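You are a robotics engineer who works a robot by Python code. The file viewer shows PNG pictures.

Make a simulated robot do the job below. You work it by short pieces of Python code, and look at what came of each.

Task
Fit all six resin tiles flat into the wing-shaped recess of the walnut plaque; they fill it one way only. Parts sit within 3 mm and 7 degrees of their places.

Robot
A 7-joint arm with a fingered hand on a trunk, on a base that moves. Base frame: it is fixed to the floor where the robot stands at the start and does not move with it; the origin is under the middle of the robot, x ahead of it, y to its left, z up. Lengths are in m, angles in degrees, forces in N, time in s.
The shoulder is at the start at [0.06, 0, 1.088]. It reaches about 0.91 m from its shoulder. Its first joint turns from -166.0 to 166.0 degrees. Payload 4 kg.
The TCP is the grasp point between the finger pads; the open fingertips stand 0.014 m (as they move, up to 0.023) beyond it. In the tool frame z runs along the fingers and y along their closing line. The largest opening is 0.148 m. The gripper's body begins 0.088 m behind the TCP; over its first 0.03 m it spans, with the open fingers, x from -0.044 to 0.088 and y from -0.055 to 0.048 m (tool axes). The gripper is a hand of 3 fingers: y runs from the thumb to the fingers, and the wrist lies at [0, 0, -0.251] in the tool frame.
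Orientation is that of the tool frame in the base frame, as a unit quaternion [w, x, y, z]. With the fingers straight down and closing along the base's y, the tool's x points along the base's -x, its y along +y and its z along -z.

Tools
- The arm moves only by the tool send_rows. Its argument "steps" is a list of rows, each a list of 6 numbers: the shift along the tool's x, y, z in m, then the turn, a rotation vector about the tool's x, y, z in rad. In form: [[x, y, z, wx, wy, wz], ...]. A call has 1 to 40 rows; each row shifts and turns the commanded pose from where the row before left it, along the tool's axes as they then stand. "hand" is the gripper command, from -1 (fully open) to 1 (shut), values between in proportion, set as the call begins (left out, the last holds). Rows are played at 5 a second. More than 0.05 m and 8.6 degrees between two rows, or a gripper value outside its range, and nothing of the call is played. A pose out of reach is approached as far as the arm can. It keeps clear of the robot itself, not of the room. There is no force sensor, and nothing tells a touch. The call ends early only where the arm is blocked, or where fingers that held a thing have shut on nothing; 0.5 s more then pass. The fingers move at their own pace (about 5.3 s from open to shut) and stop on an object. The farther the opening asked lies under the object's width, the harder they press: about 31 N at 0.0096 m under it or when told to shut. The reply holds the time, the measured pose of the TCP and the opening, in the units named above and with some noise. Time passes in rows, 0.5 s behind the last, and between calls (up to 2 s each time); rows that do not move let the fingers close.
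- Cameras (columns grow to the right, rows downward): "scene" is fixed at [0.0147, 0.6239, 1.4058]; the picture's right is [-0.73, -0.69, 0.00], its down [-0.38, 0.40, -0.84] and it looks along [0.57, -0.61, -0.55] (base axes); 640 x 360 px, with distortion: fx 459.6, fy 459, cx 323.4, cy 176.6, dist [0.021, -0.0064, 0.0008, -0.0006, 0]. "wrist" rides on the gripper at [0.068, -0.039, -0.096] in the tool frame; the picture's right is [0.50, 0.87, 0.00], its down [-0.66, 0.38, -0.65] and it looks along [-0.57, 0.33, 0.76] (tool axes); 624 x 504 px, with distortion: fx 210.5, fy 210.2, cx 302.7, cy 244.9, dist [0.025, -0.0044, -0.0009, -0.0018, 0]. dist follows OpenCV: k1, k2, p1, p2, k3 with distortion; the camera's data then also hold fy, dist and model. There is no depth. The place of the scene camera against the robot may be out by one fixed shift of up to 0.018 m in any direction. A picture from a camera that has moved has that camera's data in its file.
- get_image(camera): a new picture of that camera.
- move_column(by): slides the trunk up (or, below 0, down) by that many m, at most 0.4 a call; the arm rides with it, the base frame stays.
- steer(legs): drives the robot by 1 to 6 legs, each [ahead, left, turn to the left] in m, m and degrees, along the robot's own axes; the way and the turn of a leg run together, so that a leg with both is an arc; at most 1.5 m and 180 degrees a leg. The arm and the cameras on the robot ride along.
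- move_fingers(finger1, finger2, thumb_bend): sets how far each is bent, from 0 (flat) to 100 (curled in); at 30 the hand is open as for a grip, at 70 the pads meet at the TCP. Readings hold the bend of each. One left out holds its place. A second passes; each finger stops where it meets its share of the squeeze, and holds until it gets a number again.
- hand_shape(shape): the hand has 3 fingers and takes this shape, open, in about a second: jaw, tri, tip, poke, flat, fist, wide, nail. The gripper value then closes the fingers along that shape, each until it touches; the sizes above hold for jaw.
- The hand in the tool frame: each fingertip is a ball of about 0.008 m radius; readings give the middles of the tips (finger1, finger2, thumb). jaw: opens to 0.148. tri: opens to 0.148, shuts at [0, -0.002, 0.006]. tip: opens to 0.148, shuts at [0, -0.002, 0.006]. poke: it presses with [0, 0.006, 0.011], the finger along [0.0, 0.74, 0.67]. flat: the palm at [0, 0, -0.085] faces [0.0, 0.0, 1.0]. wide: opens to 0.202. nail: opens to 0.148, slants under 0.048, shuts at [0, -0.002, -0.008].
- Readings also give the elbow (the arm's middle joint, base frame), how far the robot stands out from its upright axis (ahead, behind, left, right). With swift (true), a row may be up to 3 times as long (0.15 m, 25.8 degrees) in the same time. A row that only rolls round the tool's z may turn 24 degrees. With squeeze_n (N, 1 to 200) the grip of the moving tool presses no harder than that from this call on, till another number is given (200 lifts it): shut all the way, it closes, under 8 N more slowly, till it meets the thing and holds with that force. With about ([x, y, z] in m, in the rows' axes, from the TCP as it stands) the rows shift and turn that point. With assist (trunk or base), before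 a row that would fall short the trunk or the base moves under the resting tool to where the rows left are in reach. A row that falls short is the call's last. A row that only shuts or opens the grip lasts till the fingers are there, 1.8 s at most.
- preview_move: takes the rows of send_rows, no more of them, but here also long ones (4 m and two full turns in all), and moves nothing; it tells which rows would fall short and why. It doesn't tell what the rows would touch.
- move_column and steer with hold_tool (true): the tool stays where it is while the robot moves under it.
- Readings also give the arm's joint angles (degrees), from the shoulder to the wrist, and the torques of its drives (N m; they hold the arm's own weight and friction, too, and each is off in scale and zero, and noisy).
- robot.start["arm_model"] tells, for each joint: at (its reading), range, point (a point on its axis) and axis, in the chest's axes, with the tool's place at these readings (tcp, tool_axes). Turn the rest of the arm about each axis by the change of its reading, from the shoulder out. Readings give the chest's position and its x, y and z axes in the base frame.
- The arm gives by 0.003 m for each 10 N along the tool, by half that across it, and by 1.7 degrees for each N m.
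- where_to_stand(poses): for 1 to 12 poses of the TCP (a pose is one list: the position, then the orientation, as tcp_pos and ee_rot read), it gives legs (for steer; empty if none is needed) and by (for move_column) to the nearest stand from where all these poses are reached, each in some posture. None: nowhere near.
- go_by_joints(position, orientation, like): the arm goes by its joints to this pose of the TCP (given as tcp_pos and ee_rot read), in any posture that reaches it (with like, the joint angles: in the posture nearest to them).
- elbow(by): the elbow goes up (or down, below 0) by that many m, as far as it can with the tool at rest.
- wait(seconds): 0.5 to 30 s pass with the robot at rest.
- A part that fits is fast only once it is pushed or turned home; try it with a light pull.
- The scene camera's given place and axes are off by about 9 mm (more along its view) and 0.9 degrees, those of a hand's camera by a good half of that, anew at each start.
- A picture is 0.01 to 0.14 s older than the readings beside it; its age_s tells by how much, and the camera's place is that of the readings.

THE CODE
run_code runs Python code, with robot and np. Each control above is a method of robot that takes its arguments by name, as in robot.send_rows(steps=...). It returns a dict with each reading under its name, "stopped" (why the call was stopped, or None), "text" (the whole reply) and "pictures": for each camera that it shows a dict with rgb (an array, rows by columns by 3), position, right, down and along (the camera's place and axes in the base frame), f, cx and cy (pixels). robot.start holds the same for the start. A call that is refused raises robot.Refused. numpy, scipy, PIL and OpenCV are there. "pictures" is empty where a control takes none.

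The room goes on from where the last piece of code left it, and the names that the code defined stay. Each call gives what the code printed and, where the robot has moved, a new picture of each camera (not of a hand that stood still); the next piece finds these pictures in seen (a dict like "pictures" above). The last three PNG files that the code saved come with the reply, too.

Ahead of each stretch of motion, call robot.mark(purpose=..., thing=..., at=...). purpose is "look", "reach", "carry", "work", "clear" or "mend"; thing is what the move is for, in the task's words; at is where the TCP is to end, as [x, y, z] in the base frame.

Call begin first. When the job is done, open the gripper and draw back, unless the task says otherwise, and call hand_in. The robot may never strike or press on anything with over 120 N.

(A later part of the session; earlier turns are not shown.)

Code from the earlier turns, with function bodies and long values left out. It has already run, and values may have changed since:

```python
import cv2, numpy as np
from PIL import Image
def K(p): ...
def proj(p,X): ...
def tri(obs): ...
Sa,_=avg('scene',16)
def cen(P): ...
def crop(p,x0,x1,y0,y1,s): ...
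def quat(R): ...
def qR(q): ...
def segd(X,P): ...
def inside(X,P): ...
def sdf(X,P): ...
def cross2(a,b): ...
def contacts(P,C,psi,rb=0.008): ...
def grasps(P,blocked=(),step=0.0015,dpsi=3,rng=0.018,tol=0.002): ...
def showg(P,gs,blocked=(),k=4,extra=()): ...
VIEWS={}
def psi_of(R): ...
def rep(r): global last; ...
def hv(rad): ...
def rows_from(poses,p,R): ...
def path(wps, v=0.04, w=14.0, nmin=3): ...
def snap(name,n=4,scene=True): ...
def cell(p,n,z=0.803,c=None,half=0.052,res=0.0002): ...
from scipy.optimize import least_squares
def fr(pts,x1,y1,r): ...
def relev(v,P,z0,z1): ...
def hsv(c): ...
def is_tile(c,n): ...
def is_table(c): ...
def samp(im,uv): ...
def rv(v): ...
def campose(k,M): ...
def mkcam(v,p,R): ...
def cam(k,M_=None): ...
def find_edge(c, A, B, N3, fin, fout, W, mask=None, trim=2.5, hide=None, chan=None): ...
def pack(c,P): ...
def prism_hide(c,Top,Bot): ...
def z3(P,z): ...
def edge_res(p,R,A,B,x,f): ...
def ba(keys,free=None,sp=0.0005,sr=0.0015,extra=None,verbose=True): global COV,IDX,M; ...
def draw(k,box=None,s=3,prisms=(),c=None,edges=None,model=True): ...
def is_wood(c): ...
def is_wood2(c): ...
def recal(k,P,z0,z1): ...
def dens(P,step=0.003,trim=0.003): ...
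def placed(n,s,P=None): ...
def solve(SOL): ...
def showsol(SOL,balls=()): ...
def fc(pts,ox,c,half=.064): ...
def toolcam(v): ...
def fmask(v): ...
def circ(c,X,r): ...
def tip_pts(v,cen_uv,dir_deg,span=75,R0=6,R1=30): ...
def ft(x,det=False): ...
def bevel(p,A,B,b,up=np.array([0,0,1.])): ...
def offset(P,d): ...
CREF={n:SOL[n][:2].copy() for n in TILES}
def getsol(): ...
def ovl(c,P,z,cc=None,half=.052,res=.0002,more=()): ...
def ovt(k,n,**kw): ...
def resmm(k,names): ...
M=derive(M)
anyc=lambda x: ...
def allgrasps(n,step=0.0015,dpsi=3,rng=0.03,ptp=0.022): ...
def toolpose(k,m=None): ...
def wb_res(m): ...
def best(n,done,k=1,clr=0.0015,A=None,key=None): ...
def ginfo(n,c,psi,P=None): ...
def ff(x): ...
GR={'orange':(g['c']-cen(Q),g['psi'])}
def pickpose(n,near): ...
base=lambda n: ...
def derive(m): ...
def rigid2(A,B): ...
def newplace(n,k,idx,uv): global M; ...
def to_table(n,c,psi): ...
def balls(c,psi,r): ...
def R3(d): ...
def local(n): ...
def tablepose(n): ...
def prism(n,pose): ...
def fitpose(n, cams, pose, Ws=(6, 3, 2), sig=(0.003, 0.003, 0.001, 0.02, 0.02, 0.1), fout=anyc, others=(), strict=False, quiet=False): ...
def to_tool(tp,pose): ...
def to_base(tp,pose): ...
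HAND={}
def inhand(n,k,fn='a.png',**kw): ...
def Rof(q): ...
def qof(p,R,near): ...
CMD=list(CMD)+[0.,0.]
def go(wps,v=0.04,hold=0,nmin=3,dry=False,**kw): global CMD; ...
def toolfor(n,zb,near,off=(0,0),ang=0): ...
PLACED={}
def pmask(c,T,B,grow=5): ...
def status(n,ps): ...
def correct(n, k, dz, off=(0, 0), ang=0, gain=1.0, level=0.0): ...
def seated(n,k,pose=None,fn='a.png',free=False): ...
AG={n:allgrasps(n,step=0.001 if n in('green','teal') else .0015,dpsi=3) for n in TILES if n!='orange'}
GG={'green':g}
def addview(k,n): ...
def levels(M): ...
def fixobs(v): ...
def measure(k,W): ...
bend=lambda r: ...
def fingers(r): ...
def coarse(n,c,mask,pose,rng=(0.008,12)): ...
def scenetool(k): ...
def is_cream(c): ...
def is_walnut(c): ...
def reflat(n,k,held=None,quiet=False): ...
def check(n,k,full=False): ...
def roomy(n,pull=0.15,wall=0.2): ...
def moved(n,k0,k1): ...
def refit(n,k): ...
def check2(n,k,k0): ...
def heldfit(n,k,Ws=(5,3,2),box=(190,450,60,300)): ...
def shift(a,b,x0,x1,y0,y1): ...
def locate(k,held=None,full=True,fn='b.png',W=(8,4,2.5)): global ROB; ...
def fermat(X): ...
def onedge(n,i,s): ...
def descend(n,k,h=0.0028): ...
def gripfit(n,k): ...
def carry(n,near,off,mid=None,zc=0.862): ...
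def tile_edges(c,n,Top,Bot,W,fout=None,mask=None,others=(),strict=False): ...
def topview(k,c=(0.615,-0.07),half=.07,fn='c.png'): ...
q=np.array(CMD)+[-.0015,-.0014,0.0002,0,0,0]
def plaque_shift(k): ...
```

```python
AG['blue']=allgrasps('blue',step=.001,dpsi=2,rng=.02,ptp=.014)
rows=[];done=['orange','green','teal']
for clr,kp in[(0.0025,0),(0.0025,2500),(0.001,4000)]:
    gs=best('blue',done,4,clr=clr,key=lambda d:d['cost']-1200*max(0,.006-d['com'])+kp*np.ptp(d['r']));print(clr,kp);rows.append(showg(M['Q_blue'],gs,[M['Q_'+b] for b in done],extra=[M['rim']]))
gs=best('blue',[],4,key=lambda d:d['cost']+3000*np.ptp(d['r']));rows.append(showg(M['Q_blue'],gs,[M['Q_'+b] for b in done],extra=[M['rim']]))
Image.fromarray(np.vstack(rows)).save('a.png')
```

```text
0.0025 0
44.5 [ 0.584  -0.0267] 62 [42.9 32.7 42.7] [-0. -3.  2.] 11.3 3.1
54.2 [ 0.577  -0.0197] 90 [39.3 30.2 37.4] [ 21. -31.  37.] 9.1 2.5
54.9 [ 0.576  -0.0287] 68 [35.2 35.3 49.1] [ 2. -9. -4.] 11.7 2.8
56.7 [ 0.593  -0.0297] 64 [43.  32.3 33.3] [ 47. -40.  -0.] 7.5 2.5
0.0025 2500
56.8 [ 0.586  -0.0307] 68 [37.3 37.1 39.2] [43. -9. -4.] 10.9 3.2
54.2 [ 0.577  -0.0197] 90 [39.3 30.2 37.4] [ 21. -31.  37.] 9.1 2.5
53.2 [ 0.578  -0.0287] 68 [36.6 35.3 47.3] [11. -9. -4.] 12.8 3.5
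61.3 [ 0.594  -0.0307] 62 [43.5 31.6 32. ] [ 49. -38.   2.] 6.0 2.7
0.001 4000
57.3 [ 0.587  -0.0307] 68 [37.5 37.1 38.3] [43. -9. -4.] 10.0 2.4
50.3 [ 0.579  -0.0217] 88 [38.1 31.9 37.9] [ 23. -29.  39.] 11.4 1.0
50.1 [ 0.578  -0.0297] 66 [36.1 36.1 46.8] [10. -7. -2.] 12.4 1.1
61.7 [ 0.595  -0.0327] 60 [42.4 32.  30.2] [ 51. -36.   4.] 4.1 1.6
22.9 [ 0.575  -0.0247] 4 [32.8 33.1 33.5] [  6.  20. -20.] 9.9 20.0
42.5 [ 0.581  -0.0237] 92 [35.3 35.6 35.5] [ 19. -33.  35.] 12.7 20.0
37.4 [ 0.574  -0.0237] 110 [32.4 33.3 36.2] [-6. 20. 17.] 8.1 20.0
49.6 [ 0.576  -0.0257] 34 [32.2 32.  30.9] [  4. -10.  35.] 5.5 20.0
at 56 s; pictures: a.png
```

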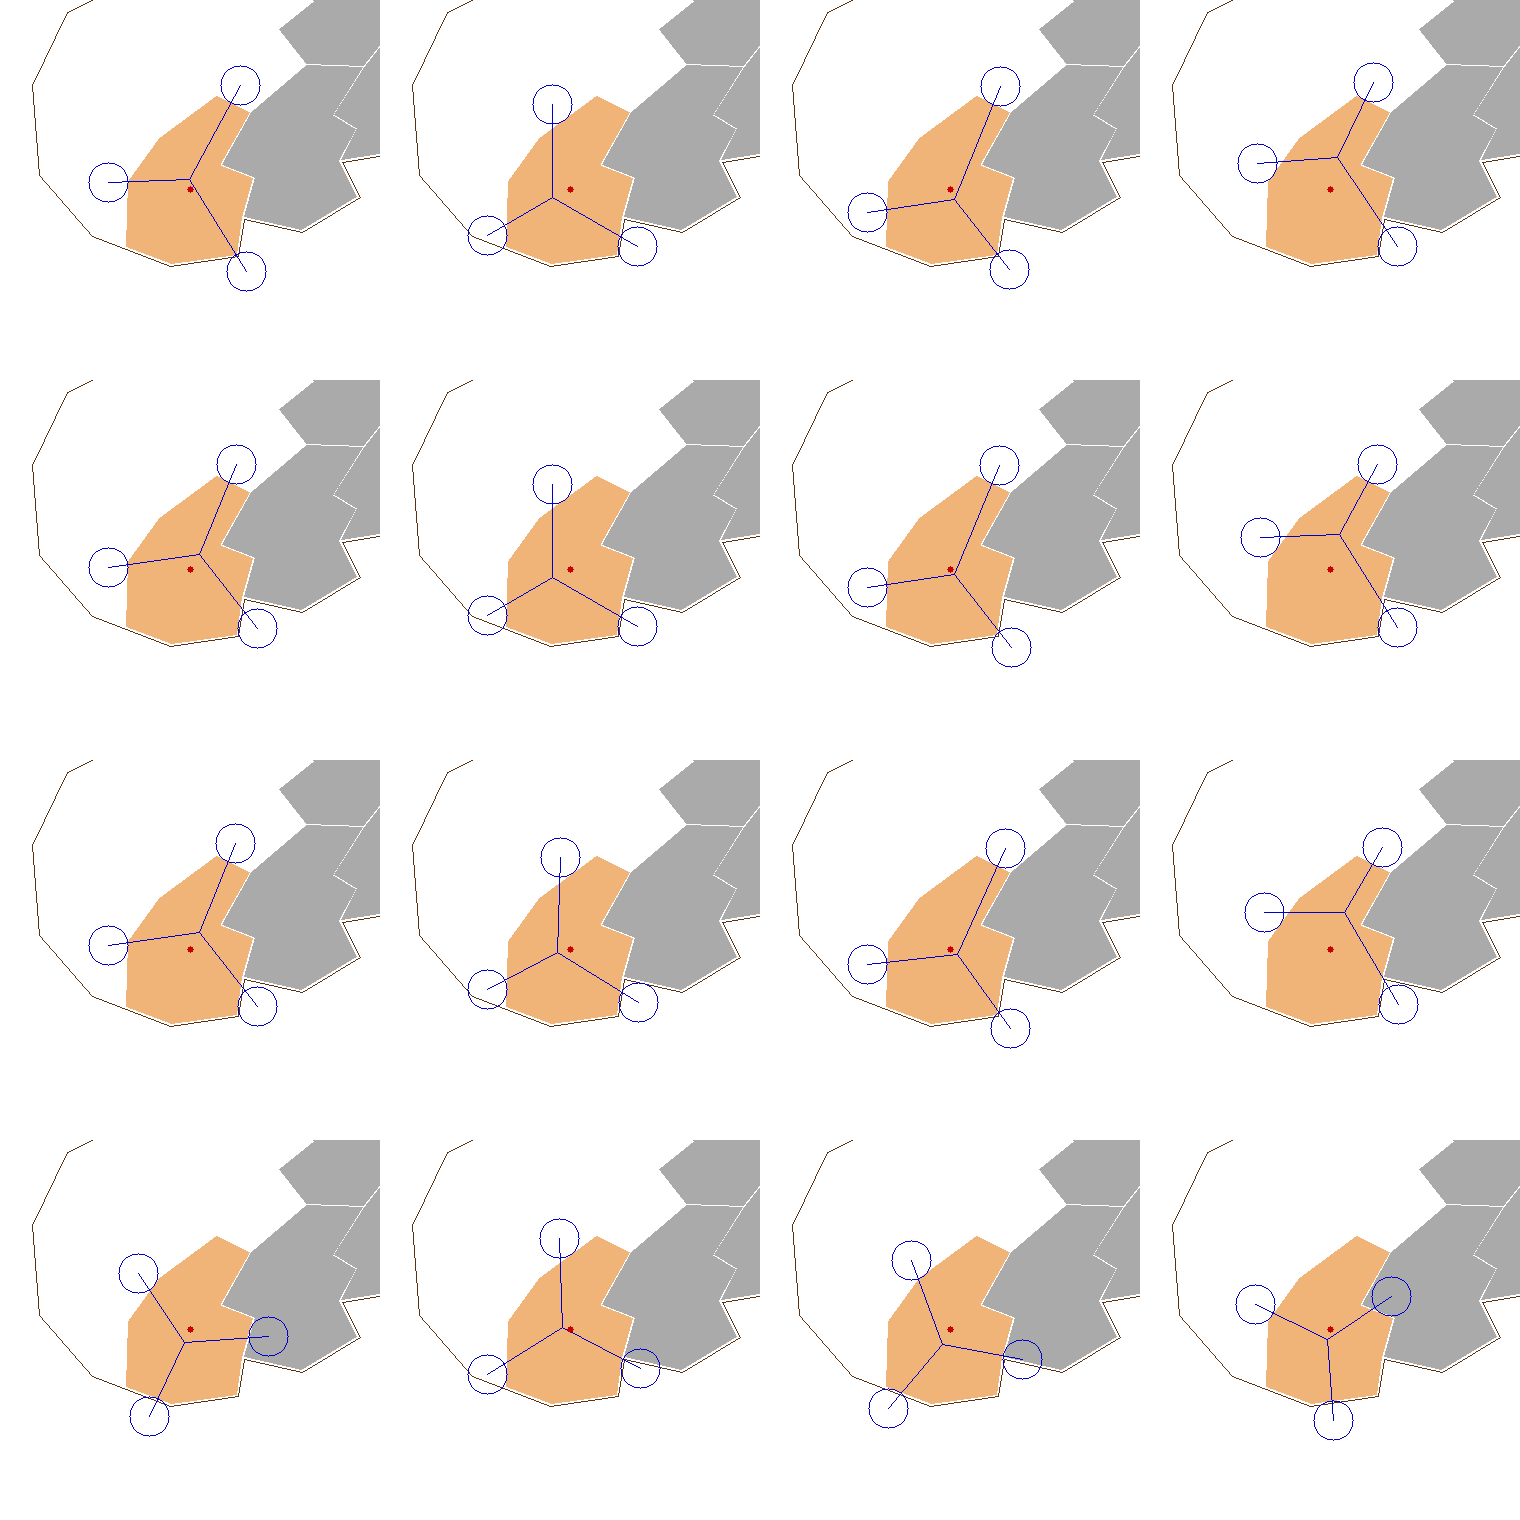

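```python
def equal(n,c,psi):
    r=least_squares(lambda x:np.diff(ginfo(n,x*1e-3,psi)['r'])*1e3,np.array(c)*1e3,diff_step=1e-5);return ginfo(n,r.x*1e-3,psi)
for p_ in(-54,-53,-52,-51):
    g=equal('blue',[.587,-.0307],p_);Q=M['Q_blue'];Cp=segd(g['X'],Q)[1]
    print(p_,g['c'].round(4),g['r'].round(4),g['ang'].round(),'teal',(sdf(g['X'],prism('teal',PLACED['teal'])[0][:,:2])*1e3-8).round(1),'corner',(np.linalg.norm(Cp[:,None]-Q,axis=-1).min(1)*1e3).round(1))
g=equal('blue',[.587,-.0307],-53.);GR['blue']=(g['c']-cen(M['Q_blue']),g['psi']);GG['blue']=g;c,psi=pickpose('blue',-220);print(c,psi)
cyl,_=tri([(cam('S0'),np.array([139,152.])),(cam('v3'),np.array([220,403.]))]);print(cyl,_)
print([round(float(np.linalg.norm(c+.12*np.array([np.cos(a),np.sin(a)])-cyl[:2])-.03),3) for a in np.radians(210+psi+np.array([-8,0,8]))])
```

```text
-54 [ 0.5872 -0.0315] [0.0377 0.0377 0.0377] [-7. -2. 45.] teal [37.8  2.6  3.4] corner [0.3 6.9 3.6]
-53 [ 0.5876 -0.0313] [0.0375 0.0375 0.0375] [-8. -3. 44.] teal [37.8  3.6  2.5] corner [0.5 5.8 4.5]
-52 [ 0.588 -0.031] [0.0373 0.0373 0.0373] [-9. -4. 43.] teal [37.9  4.6  1.6] corner [0.8 4.7 5.4]
-51 [ 0.5883 -0.0307] [0.0372 0.0372 0.0372] [-10.  -5.  42.] teal [37.9  5.5  0.6] corner [1.  3.7 6.4]
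[0.69979424 0.25569462] -219.11476599946758
[0.86944482 0.28583646 0.92200993] [array([-0.31,  0.29]), array([-0.66,  0.35])]
[0.055, 0.041, 0.029]
at 56 s; pictures: none, as the robot has not moved
```

```python
g=ginfo('blue',[.5863,-.0309],-52.5);Cp=segd(g['X'],Q)[1]
print(g['r'].round(4),g['ang'].round(),'teal',(sdf(g['X'],prism('teal',PLACED['teal'])[0][:,:2])*1e3-8).round(1),'corner',(np.linalg.norm(Cp[:,None]-Q,axis=-1).min(1)*1e3).round(1))
GR['blue']=(g['c']-cen(M['Q_blue']),g['psi']);GG['blue']=g
def reach(n,near,rad,back=(0,0)):
    c,psi=pickpose(n,near);a=np.array(CMD);q=np.r_[c,0.828,psi,0,0]
    w0=a.copy();w0[:2]+=back;w0[2]+=.004;w1=a+(q-a)*.01;w1[:2]+=back;w1[2]=0.848;w2=a+(q-a)*.5;w2[2]=0.864;w3=a+(q-a)*.95;w3[2]=0.846
    Q=path([a,w0,w1,w2,w3,q],0.04,8.);txt=robot.preview_move(steps=rows_from([(x[:3],Rof(x)) for x in Q],a[:3],Rof(a)))['text'];print(txt)
    if 'every row' in txt:
        robot.mark(purpose='reach',thing=n+' resin tile',at=[*map(float,c),0.807]);go([w0,w1,w2,w3,q],hand=hv(rad))
reach('blue',-220,0.045,(.0008,.0012))
addview('b1','blue')
```

```text
[0.0372 0.0389 0.0375] [-9. -4. 44.] teal [38.1  3.8  3.5] corner [2.1 5.6 3.5]
every row is in reach
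fingertips at the last pose, as now bent (base frame): [[0.713, 0.227, 0.822], [0.668, 0.262, 0.822], [0.728, 0.29, 0.822]]
rows 13 cmd [0.7011, 0.2556, 0.828, -218.6148, 0.0, -0.0]
t 58.9 stop None tcp [0.7018, 0.2561, 0.8269] psi 141.21 z [-0.0019  0.0007 -1.    ] w 0.0733 bend [50.0, 50.0, 50.0] 
 tips [[0.0388, 0.022, 0.006], [-0.0388, 0.022, 0.0062], [0.0, -0.046, 0.0058]] 
 q [-45.3, 57.2, -33.4, 79.6, 35.0, 53.7, 132.1] tau [-0.11, -18.48, -3.53, -3.91, 0.1, -0.1, -0.06] chest [0.1408, 0.0205, 1.088]
he [  1.32  -0.98   6.88 -10.89  -3.96  -2.  ] +- [0.2  0.48 0.56 0.7  0.71 0.78]
sc [-18.58   6.99   9.29   6.56   9.54   9.75] +- [1.12 1.09 1.02 1.36 1.12 1.03]
z [790.2   12.94 809.61   4.13  -0.08] +- [0.78 0.18 0.75 0.07 0.28]
bev [0.43 0.73] +- [0.23 0.28]
gap [0.4  0.09 0.66] +- [0.05 0.11 0.05]
bias [-0.12  0.1   0.01 -0.22 -0.08 -0.04 -0.02 -0.05]
b1 44 med 0.073 rms 0.13 [-0.3  0.2  0.5 -0.  -0.7  0.4]
tool [   0.703     0.256     0.8267 -218.8098   -0.0316    0.0753] -cmd [ 1.89  0.41 -1.28 -0.2  -0.03  0.08]
b1 blue 0b:-0.2(23) 1t:-0.1(37) 2t:-0.3(27) 3t:-0.4(31) 4t:-0.5(16) 5b:-0.2(14) 6t:-0.5(18) 7t:-0.2(18) 8t:-0.3(20) 9b:-0.1(36)
pick (array([0.70131513, 0.25546185]), np.float64(-218.4441355667548))
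at 59 s; pictures: scene, wrist, b.png
```

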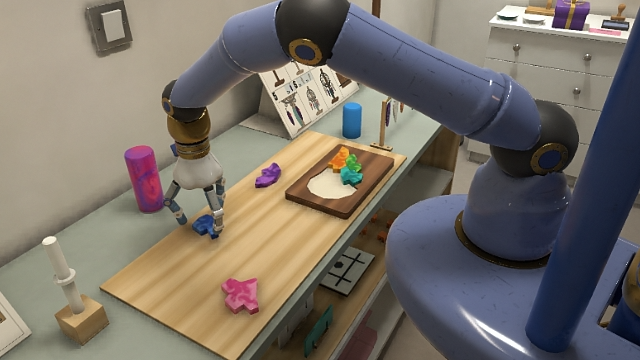

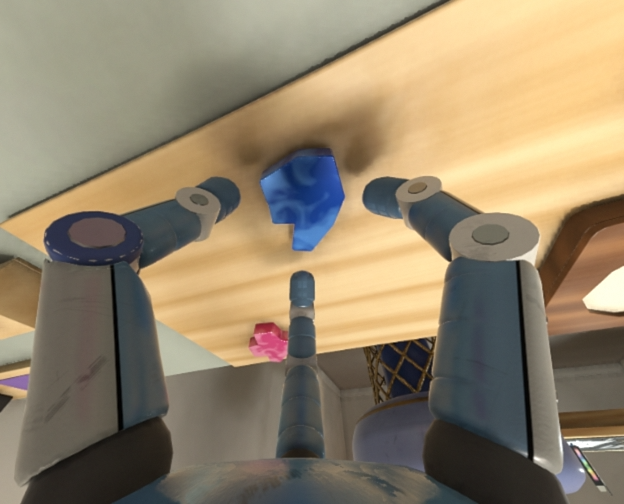

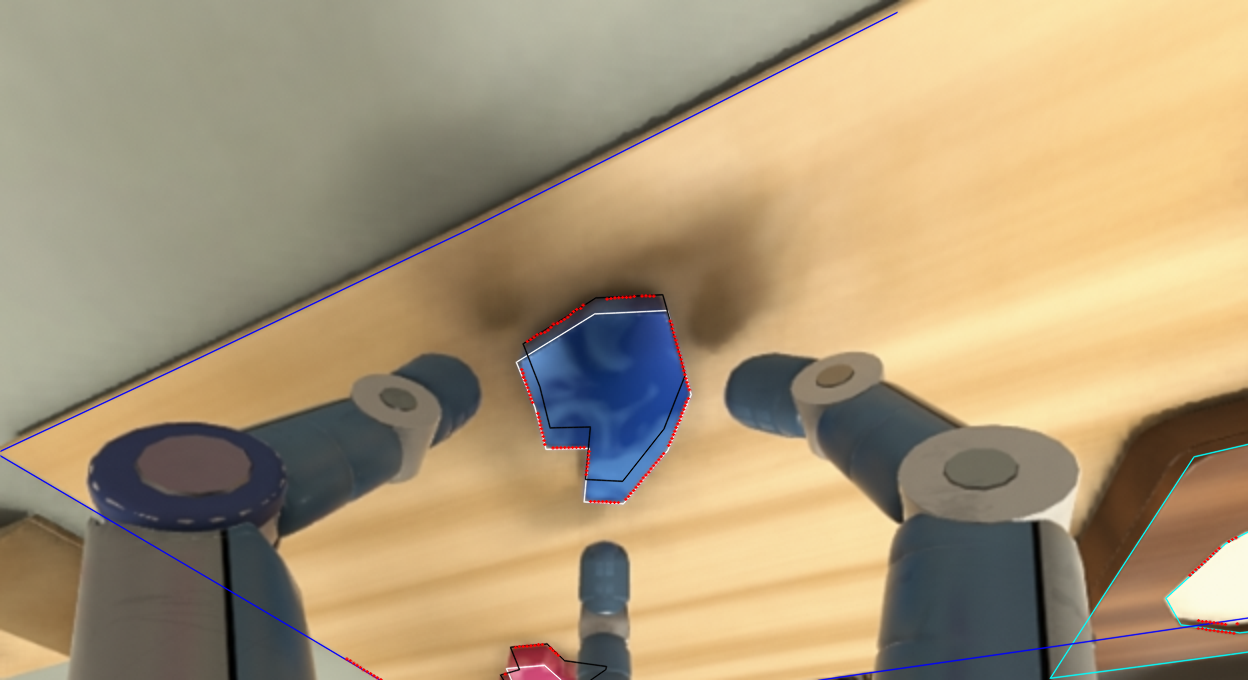

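```python
def grab(n,k1,k2,k3,h=0.0028):
    descend(n,k1,h)
    snap(k2);locate(k2,None,False,None);resmm(k2,[n])
    HAND[n]=to_tool(toolpose(k2),tablepose(n));q=qof(*toolpose(k2),CMD[3])
    gg=ginfo(n,q[:2],q[3],M[n]);print(gg['r'],gg['ang'],'ball height',q[2]-.006-M['z'][0])
    if len([e for e in VIEWS[k2]['edges'] if e[0]==n])>=5 and np.ptp(gg['r']-GG[n]['r'])<.004:
        rep(robot.send_rows(steps=[[0.]*6],hand=1));gripfit(n,k3)
grab('blue','b1','b2','b3')
```

```text
err [ 0.0019  0.0004 -0.0013 -0.195  -0.0316  0.0753]
rows 4 cmd [0.7, 0.2552, 0.8074, -218.4441, 0.0, 0.0]
t 60.0 stop None tcp [0.6998, 0.2567, 0.8069] psi 141.21 z [ 0.0007  0.0019 -1.    ] w 0.0733 bend [50.0, 50.0, 50.0] 
 tips [[0.0388, 0.022, 0.006], [-0.0388, 0.022, 0.0062], [0.0, -0.046, 0.0058]] 
 q [-44.9, 59.0, -32.4, 79.8, 35.8, 51.6, 131.6] tau [-0.17, -18.61, -3.47, -3.7, 0.04, -0.09, -0.08] chest [0.1408, 0.0205, 1.088]
bias [-0.12  0.1   0.01 -0.22 -0.08 -0.04 -0.02 -0.05]
b2 37 med 0.053 rms 0.16 [ 0.3 -0.8  0.7 -0.  -1.3 -0.7]
tool [   0.7014    0.2562    0.8064 -218.8075    0.0065    0.057 ] -cmd [ 1.42  1.06 -1.   -0.36  0.01  0.06]
b2 blue 0b:-0.2(33) 1t:-0.1(45) 2t:-0.4(29) 3t:-0.4(34) 4t:-0.7(3) 5b:-0.3(12) 6t:-0.5(21) 7t:-0.4(20) 8t:-0.2(22) 9b:-0.2(41)
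[0.03784105 0.0387793  0.03651597] [-8.80710555 -3.62668067 43.89025697] ball height 0.010240418431215148
t 61.7 stop None tcp [0.6997, 0.2568, 0.8072] psi 141.21 z [ 0.0007  0.0019 -1.    ] w 0.052 bend [54.0, 58.0, 56.0] 
 tips [[0.0314, 0.0182, 0.007], [-0.0275, 0.0139, 0.0052], [-0.0005, -0.0308, 0.0051]] 
 q [-44.9, 59.0, -32.4, 79.8, 35.9, 51.6, 131.5] tau [-0.27, -18.23, -3.63, -3.98, 0.02, -0.02, -0.02] chest [0.1408, 0.0205, 1.088]
coarse [-2.4  1.3 -5. ]
blue change mm/deg [ 0.45 -1.4  -0.4  -6.31  2.78 -1.72] +- [0.22 0.16 0.36 0.95 0.88 0.38] n 12 med 0.14 max 0.89
 tips: off the side [5.6 1.7 6.1] height [13.1 11.6  8. ] tile up in tool [ 0.0465  0.1109 -0.9927]
0 [ 0.5863 -0.0309] -52.5 [37.2 38.9 37.5] [-9. -4. 44.] 10.6 0.0
 room to orange [84.  25.  59.7]
 room to green [83.4 34.9 34.5]
 room to teal [36.3  2.9 -5.8]
at 62 s; pictures: scene, wrist, a.png, c.png
```

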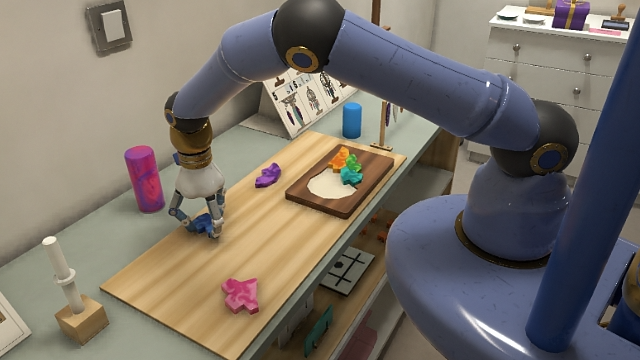

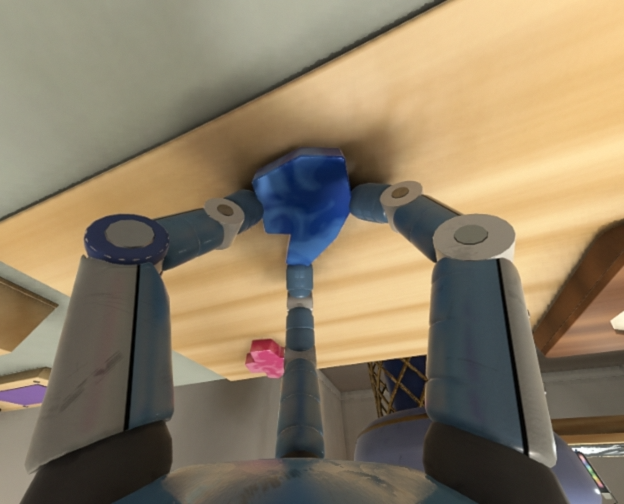

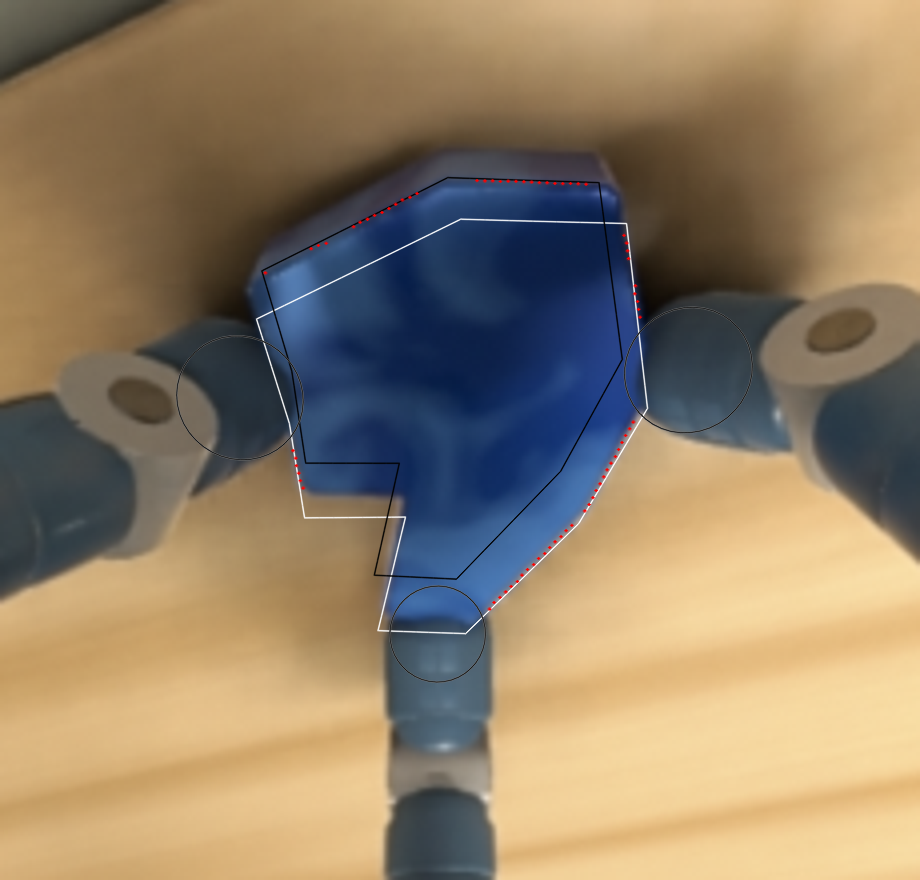

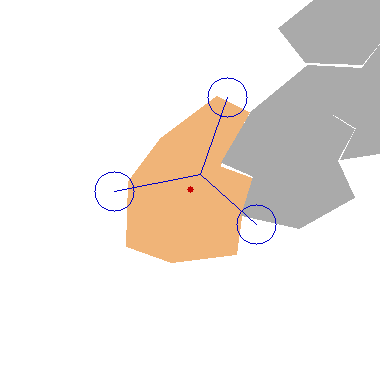

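```python
def bycorners(n,c,pose,idx,uv):
    mk=lambda x:(pose[0]+pose[1]@x[:3]*1e-3,pose[1]@rv(x[3:]/57.3))
    r=least_squares(lambda x:np.r_[(proj(c,prism(n,mk(x))[0][idx])-uv).ravel(),x[2]/1,x[3:5]/2],np.zeros(6));print(r.x.round(2));return mk(r.x)
v=VIEWS['b3']
HAND['blue']=bycorners('blue',toolcam(v),to_tool(toolpose('b2'),tablepose('blue')),[0,1,2,3,6,7,9],np.array([(450,180),(620,188),(650,400),(580,520),(403,498),(303,495),(247,290)])/4+[189.5,109.5])
inhand('blue','b3',Ws=(3,3,2),sig=(3e-3,3e-3,2e-3,.05,.05,.1))
n='blue';L=(np.array(v['read']['fingertips'])-HAND[n][0])@HAND[n][1];g=dict(GG[n]);g['X']=L[:,:2]+CREF[n]
Image.fromarray(showg(M['Q_'+n],[g],[prism(m,p)[0][:,:2] for m,p in PLACED.items()],k=1)).save('c.png')
print((sdf(g['X'],prism('teal',PLACED['teal'])[0][:,:2])*1e3-8).round(1))
```

```text
[-4.28  1.76 -0.02 -0.73 -1.66 -5.15]
blue change mm/deg [-0.66  0.09  0.39 -0.51  0.19  1.07] +- [0.09 0.08 0.15 0.49 0.47 0.18] n 16 med 0.06 max 0.3
 tips: off the side [5.  5.7 5.9] height [ 9.3  9.3 10.5] tile up in tool [ 0.0318 -0.0052 -0.9995]
0 [ 0.5863 -0.0309] -52.5 [37.2 38.9 37.5] [-9. -4. 44.] 10.6 0.0
[34.5  3.1 -8.4]
at 62 s; pictures: a.png, c.png
```

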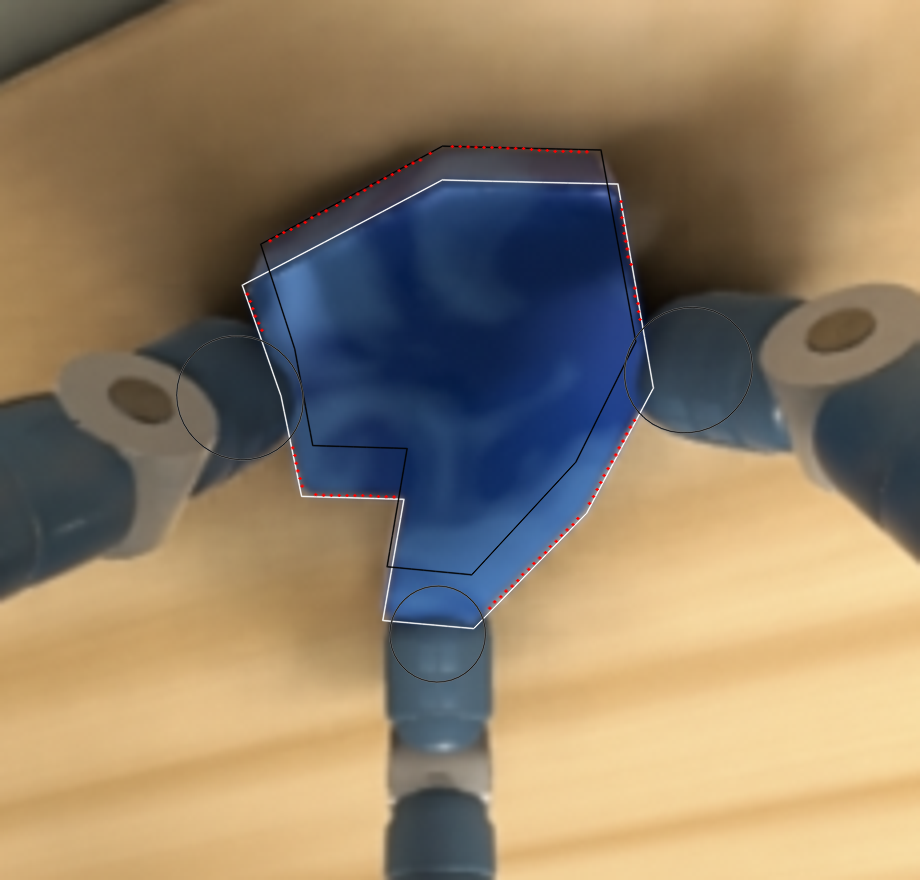

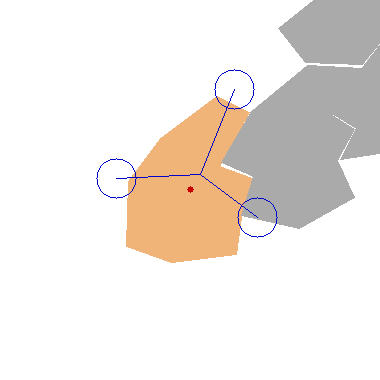

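```python
for m in PLACED: PLACED[m]=(np.r_[PLACED[m][0][:2],levels(M)[3]],PLACED[m][1])
TG=roomy('blue',pull=.05,wall=.9)
carry('blue',-50,TG[0]+[0,.0005])
check('blue','b4',True);E=[]
for m in PLACED: E+=reflat(m,'b4','blue')
TG=roomy('blue',pull=.05,wall=.9)
```

```text
roomy [ 1.3   1.47 -1.66]
blue: off [1.3  1.47] turn -1.66 up [ 0. -0.  1.] bottom over floor 0.0..0.0 wall 1.82 teal 1.00
[  0.5929689   -0.03140848   0.83985199 -50.42657023   0.72902648   0.83561076]
every row is in reach
fingertips at the last pose, as now bent (base frame): [[0.586, 0.006, 0.835], [0.62, -0.042, 0.834], [0.569, -0.05, 0.835]]
rows 26 cmd [0.593, -0.0314, 0.8399, -50.4266, 0.729, 0.8356]
t 67.4 stop None tcp [0.5917, -0.0297, 0.8401] psi -50.57 z [-0.0154  0.0095 -0.9998] w 0.043 bend [59.0, 63.0, 58.0] 
 tips [[0.0241, 0.0158, 0.0058], [-0.0165, 0.0135, 0.0047], [-0.0003, -0.0289, 0.0049]] 
 q [11.5, 32.0, 4.4, 118.7, -3.8, 30.4, -43.8] tau [0.25, -12.82, 0.71, -3.31, -0.05, -0.05, -0.05] chest [0.1408, 0.0204, 1.0877]
blue change mm/deg [ 1.63  1.38 -0.52 -0.01  0.04  2.31] +- [0.13 0.19 0.3  0.55 0.52 0.61] n 8 med 0.21 max 0.89
 tips: off the side [-1.1 -5.4  5.8] height [10.8 10.7 11.2] tile up in tool [ 0.0314 -0.0046 -0.9995]
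he [  1.31  -0.97   6.86 -10.98  -4.09  -1.99] +- [0.2  0.48 0.55 0.69 0.7  0.76]
sc [-18.56   7.02   9.33   6.59   9.51   9.79] +- [1.11 1.09 1.01 1.36 1.11 1.02]
z [790.2   12.92 809.65   4.13  -0.16] +- [0.77 0.17 0.75 0.07 0.25]
bev [0.46 0.66] +- [0.22 0.28]
gap [0.4  0.09 0.66] +- [0.05 0.11 0.05]
bias [-0.12  0.1  -0.02 -0.21 -0.08 -0.04 -0.02 -0.04]
b4 48 med 0.027 rms 0.06 [-0.1 -0.1  0.1 -1.3 -0.3 -1.3]
tool [  0.5937  -0.0311   0.8397 -50.6222   0.5589   0.9327] -cmd [ 0.68  0.32 -0.12 -0.2  -0.17  0.1 ]
blue: off [4.44 4.24] turn 3.92 up [-0.011  0.024  1.   ] bottom over floor 18.0..19.8 wall 2.88 teal -2.73
orange change mm/deg [-0.42  0.02  0.   -0.   -0.   -0.73] +- [0.11 0.14 0.   0.   0.   0.17] n 14 med 0.09 max 0.23
orange: off [0.01 0.57] turn -0.63 up [-0. -0.  1.] bottom over floor 0.0..0.0 wall 0.60 green -0.11 teal 1.06
green change mm/deg [-0.2  -0.09  0.   -0.   -0.   -0.45] +- [0.15 0.13 0.   0.   0.   0.26] n 8 med 0.05 max 0.1
green: off [0.04 0.71] turn 0.26 up [0. 0. 1.] bottom over floor 0.0..0.0 wall 1.14 orange 0.36 teal -0.19
teal change mm/deg [-0.11 -0.15 -0.    0.   -0.    0.05] +- [0.29 0.27 0.   0.   0.   0.54] n 3 med 0.05 max 0.05
teal: off [0.09 0.2 ] turn -1.09 up [ 0. -0.  1.] bottom over floor -0.0..-0.0 wall 1.08 orange 1.16 green -0.32
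roomy [ 1.24  1.37 -1.77]
blue: off [1.24 1.37] turn -1.77 up [ 0. -0.  1.] bottom over floor 0.0..0.0 wall 1.79 teal 0.97
at 67 s; pictures: scene, wrist, a.png, b.png
```

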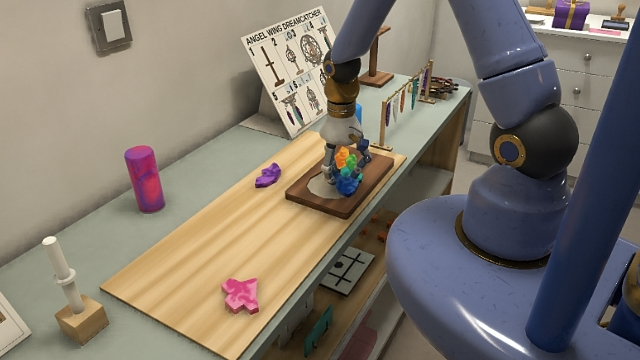

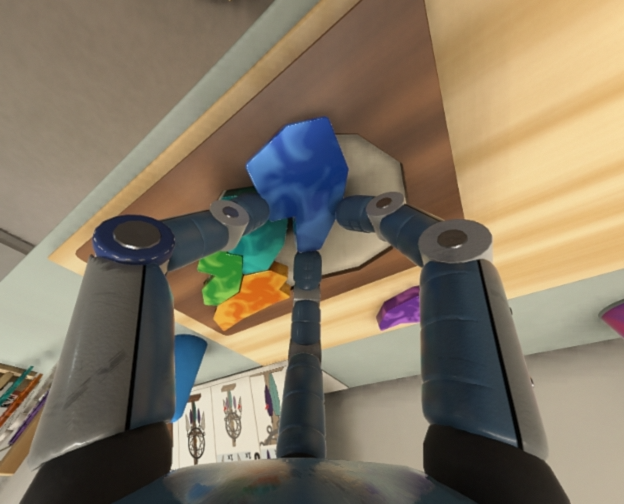

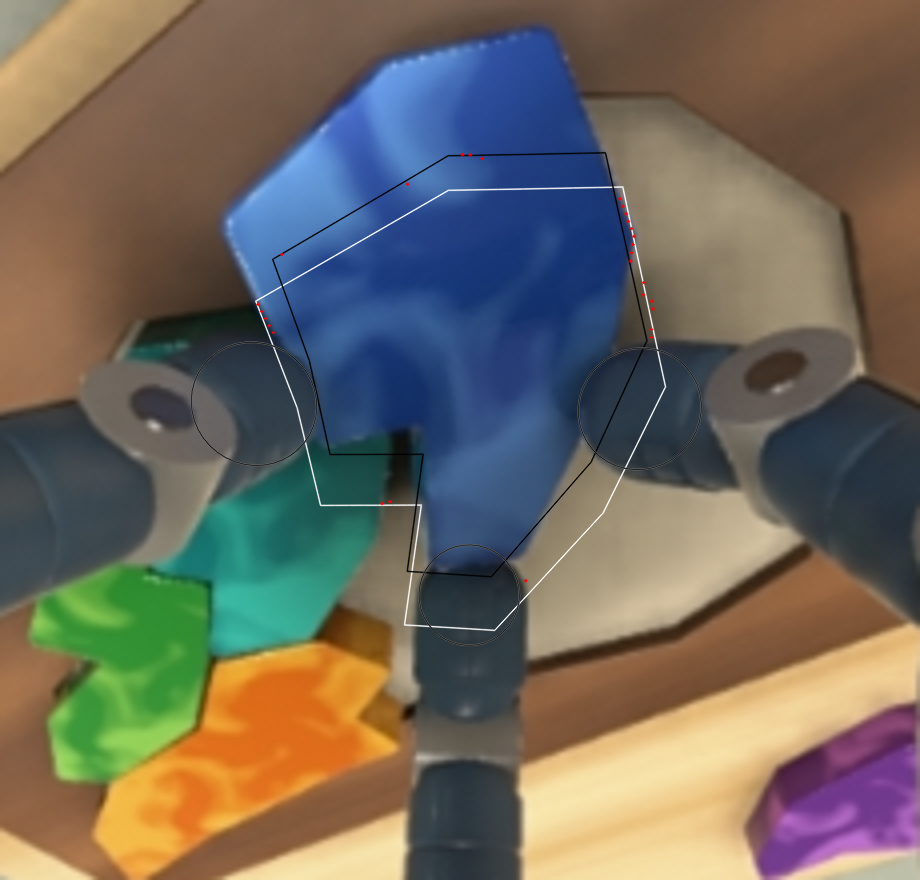

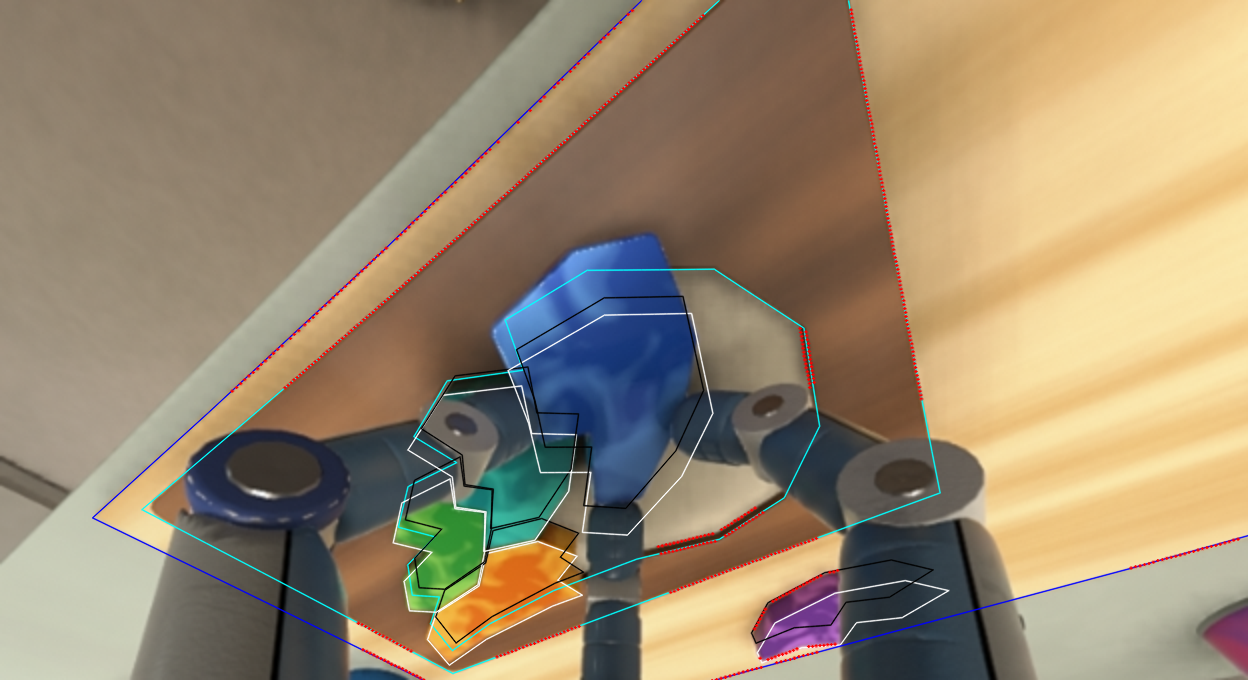

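```python
def bycorners(n,c,pose,idx,uv):
    mk=lambda x:(pose[0]+pose[1]@x[:3]*1e-3,pose[1]@rv(x[3:]/57.3))
    r=least_squares(lambda x:np.r_[(proj(c,prism(n,mk(x))[0][idx])-uv).ravel(),x[2]/5,x[3:5]/10],np.zeros(6));print(r.x.round(2));return mk(r.x)
v=snap('b5');v['fm']=v['mask']=fmask(v);print(np.abs(v['rgb']-VIEWS['b4']['rgb'])[110:260,240:360].max())
HAND['blue']=bycorners('blue',toolcam(v),to_tool(toolpose('b2'),(np.r_[M['p_blue'][:2],M['z'][0]],R3(-M['p_blue'][2]*1e3))),[0,1,2,6,7,9],np.array([(387,60),(550,25),(636,240),(422,425),(325,450),(220,220)])/4+[189.5,109.5])
inhand('blue','b5',Ws=(4,3,2),sig=(3e-3,3e-3,2e-3,.08,.08,.1));locate('b5','blue',False);status('blue',to_base(toolpose('b5'),HAND['blue']))
n='blue';L=(np.array(v['read']['fingertips'])-HAND[n][0])@HAND[n][1];g=dict(GG[n]);g['X']=L[:,:2]+CREF[n]
Image.fromarray(np.hstack([showg(M['Q_'+n],[g],[prism(m,p)[0][:,:2] for m,p in PLACED.items()],k=1).repeat(2,0).repeat(2,1),np.array(crop(v['scene'],310,386,135,211,10))])).save('c.png')
print((sdf(g['X'],prism('teal',PLACED['teal'])[0][:,:2])*1e3-8).round(1))
```

```text
8.25
[-12.79   2.81  -7.35 -14.24  -7.74   6.91]
blue change mm/deg [-0.75 -0.43  0.97 -0.99  2.64 -0.29] +- [0.18 0.07 0.23 0.64 0.64 0.23] n 12 med 0.07 max 0.32
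 tips: off the side [2.3 6.5 5.8] height [19.7  9.6 10.7] tile up in tool [ 0.2685  0.0737 -0.9605]
bias [-0.12  0.1  -0.02 -0.21 -0.08 -0.04 -0.02 -0.04]
b5 48 med 0.03 rms 0.06 [-0.1 -0.1  0.1 -1.3 -0.3 -1.3]
tool [  0.5936  -0.0311   0.8397 -50.6259   0.5585   0.9293] -cmd [ 0.68  0.32 -0.12 -0.2  -0.17  0.09]
blue: off [-6.69  2.45] turn 9.07 up [-0.098  0.245  0.965] bottom over floor 4.3..20.1 wall -7.25 teal 1.62
0 [ 0.5863 -0.0309] -52.5 [37.2 38.9 37.5] [-9. -4. 44.] 10.6 0.0
[ 20.9   1.  -13.7]
at 67 s; pictures: a.png, b.png, c.png
```

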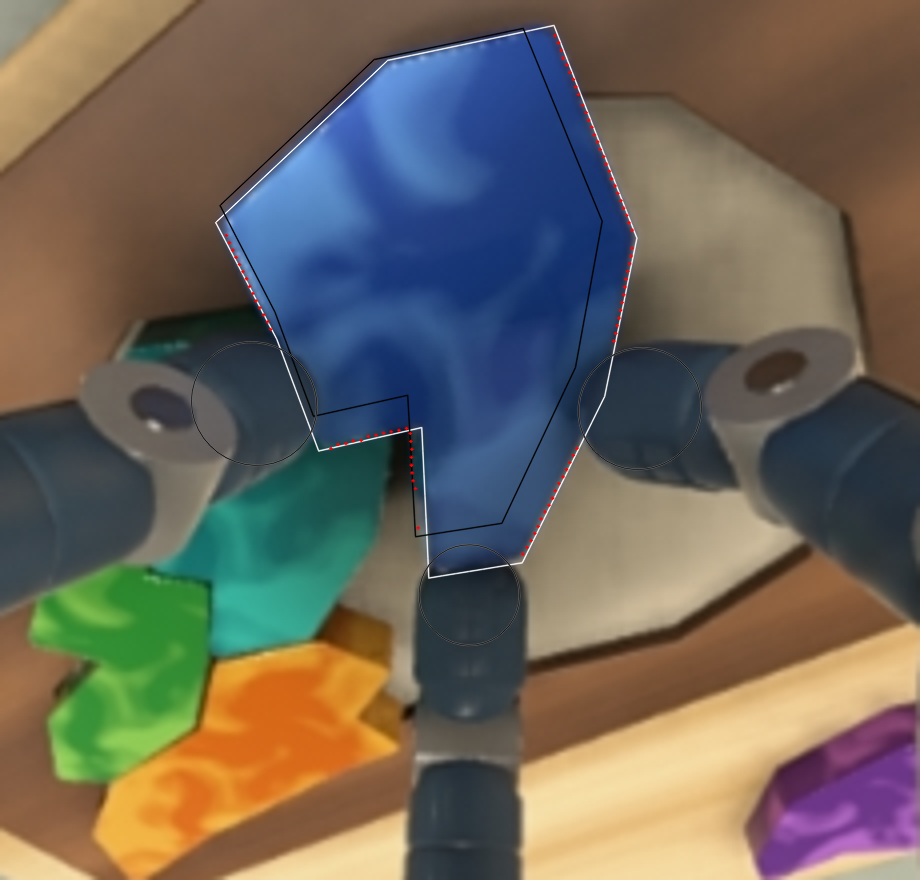

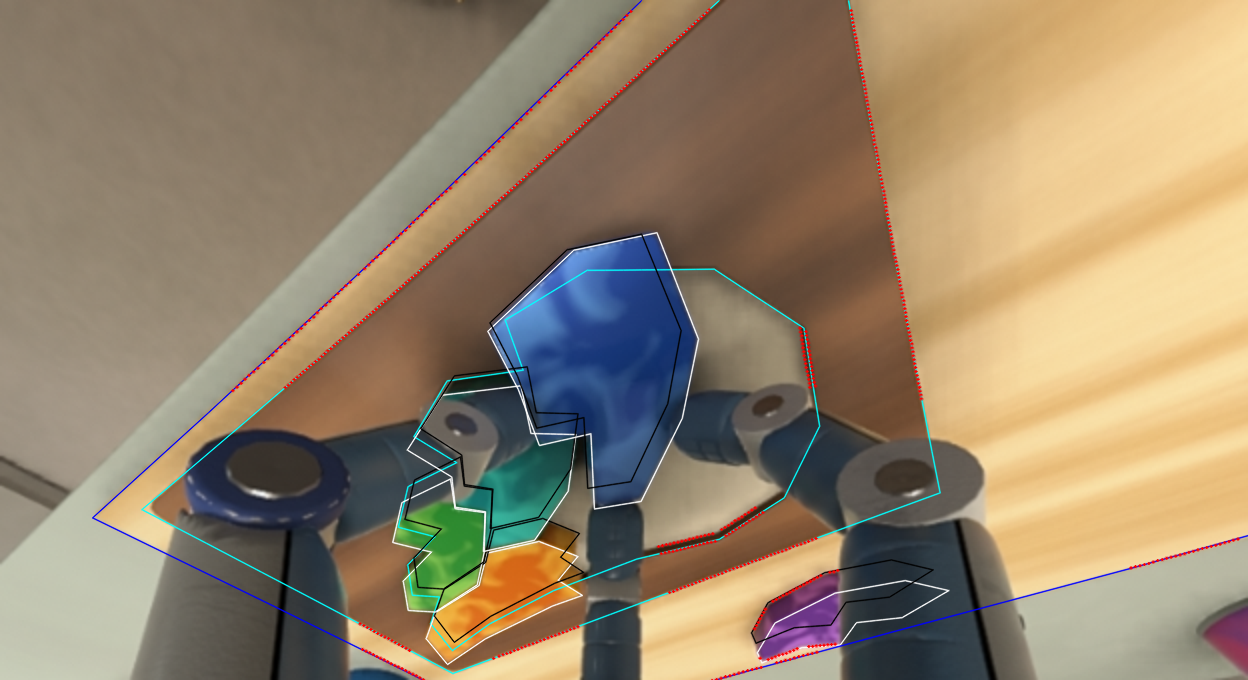

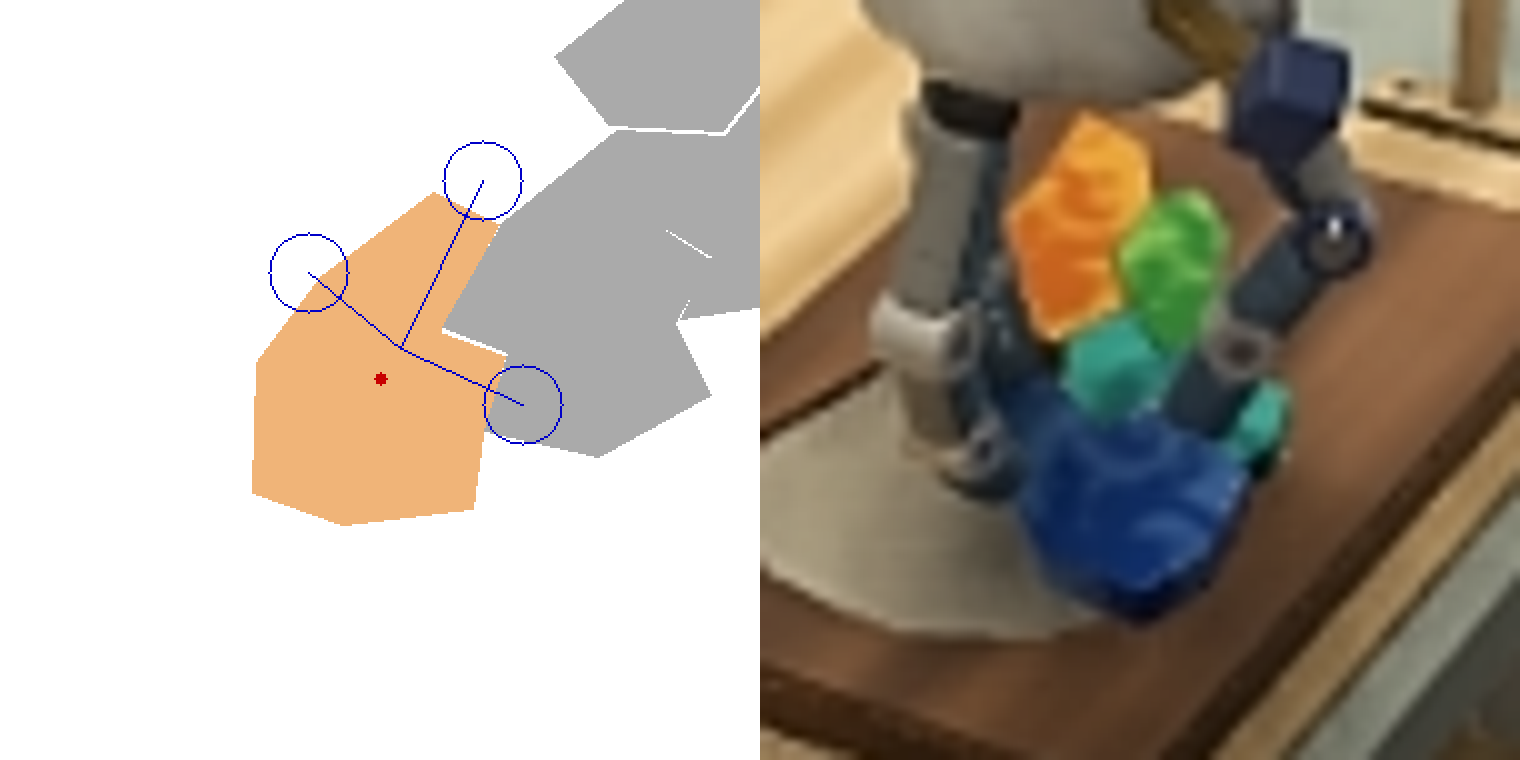

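```python
tp=toolpose('b5');q1=qof(*tp,CMD[3])
for off,ang in[((.002,.003),0),((.003,.005),1),((.003,.006),2),((.004,.007),2)]:
    q=correct('blue','b5',-0.004,np.array(off),ang);qa=q-CMD+q1;print(q.round(4));ps=to_base((qa[:3],Rof(qa)),HAND['blue']);status('blue',ps)
    # where it would land, hinging on its lowest corner
    T,B=prism('blue',ps);i=B[:,2].argmin();u=ps[1][:,2];ax=np.cross(u,[0,0,1.]);dR=rv(ax/np.linalg.norm(ax)*np.arccos(u[2]));status('blue',(B[i]+dR@(ps[0]-B[i]),dR@ps[1]))
```

```text
[  0.6003  -0.0341   0.8359 -59.4922   0.8685   0.736 ]
blue: off [2. 3.] turn -0.00 up [-0.058  0.257  0.965] bottom over floor 0.3..16.1 wall 2.25 teal 0.99
blue: off [2.23 1.99] turn -0.45 up [ 0. -0.  1.] bottom over floor 0.3..0.3 wall 2.54 teal -0.07
[  0.6015  -0.0318   0.8359 -58.4922   0.8539   0.7481]
blue: off [3. 5.] turn 1.00 up [-0.062  0.256  0.965] bottom over floor 0.3..16.1 wall 2.54 teal 0.52
blue: off [3.25 3.99] turn 0.55 up [ 0. -0.  1.] bottom over floor 0.3..0.3 wall 2.67 teal -0.62
[  0.6016  -0.0304   0.8359 -57.4922   0.8391   0.7599]
blue: off [3. 6.] turn 2.00 up [-0.067  0.255  0.965] bottom over floor 0.3..16.1 wall 2.07 teal 0.55
blue: off [3.26 4.99] turn 1.55 up [ 0. -0.  1.] bottom over floor 0.3..0.3 wall 2.08 teal -0.61
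[  0.6026  -0.0294   0.8359 -57.4922   0.8391   0.7599]
blue: off [4. 7.] turn 2.00 up [-0.067  0.255  0.965] bottom over floor 0.3..16.1 wall 2.66 teal 0.01
blue: off [4.26 5.99] turn 1.55 up [ 0. -0.  1.] bottom over floor 0.3..0.3 wall 2.68 teal -1.16
at 67 s; pictures: none, as the robot has not moved
```

```python
off=np.array([.0032,.0078])
q=correct('blue','b5',-0.005,off,0)
robot.mark(purpose='mend',thing='blue resin tile',at=[float(x) for x in q[:3]])
go([correct('blue','b5',0.0003,off,0),q],v=0.005)
snap('b6');locate('b6','blue',False);heldfit('blue','b6',Ws=(8,5,3,2))
```

```text
rows 4 cmd [0.6015, -0.0293, 0.8349, -59.4922, 0.8685, 0.736]
t 68.6 stop None tcp [0.5999, -0.029, 0.8352] psi -59.49 z [-0.0154  0.0134 -0.9998] w 0.0434 bend [59.0, 63.0, 58.0] 
 tips [[0.0233, 0.0152, 0.0046], [-0.0168, 0.014, 0.0032], [-0.0003, -0.0289, 0.0049]] 
 q [9.4, 33.4, 2.4, 117.0, -1.4, 30.7, -36.7] tau [-0.39, -13.69, 0.36, -3.03, -0.06, -0.01, -0.02] chest [0.1408, 0.0204, 1.0877]
bias [-0.12  0.1  -0.02 -0.21 -0.08 -0.04 -0.02 -0.04]
b6 50 med 0.046 rms 0.11 [ 0.1 -0.6 -0.   0.8 -0.7 -0.1]
tool [  0.6018  -0.0291   0.8354 -59.4816   0.7218   0.8568] -cmd [ 0.36  0.26  0.52  0.01 -0.15  0.12]
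blue change mm/deg [ 0.12 -0.14 -0.26  0.48 -0.92 -0.83] +- [0.14 0.2  0.31 0.8  0.93 0.57] n 12 med 0.06 max 0.45
blue: off [2.97 7.48] turn -0.36 up [-0.075  0.249  0.966] bottom over floor -0.4..15.9 wall 1.65 teal 1.98
ball bottoms over rim [13.5 14.1 13. ]
at 69 s; pictures: scene, wrist, b.png, a.png
```

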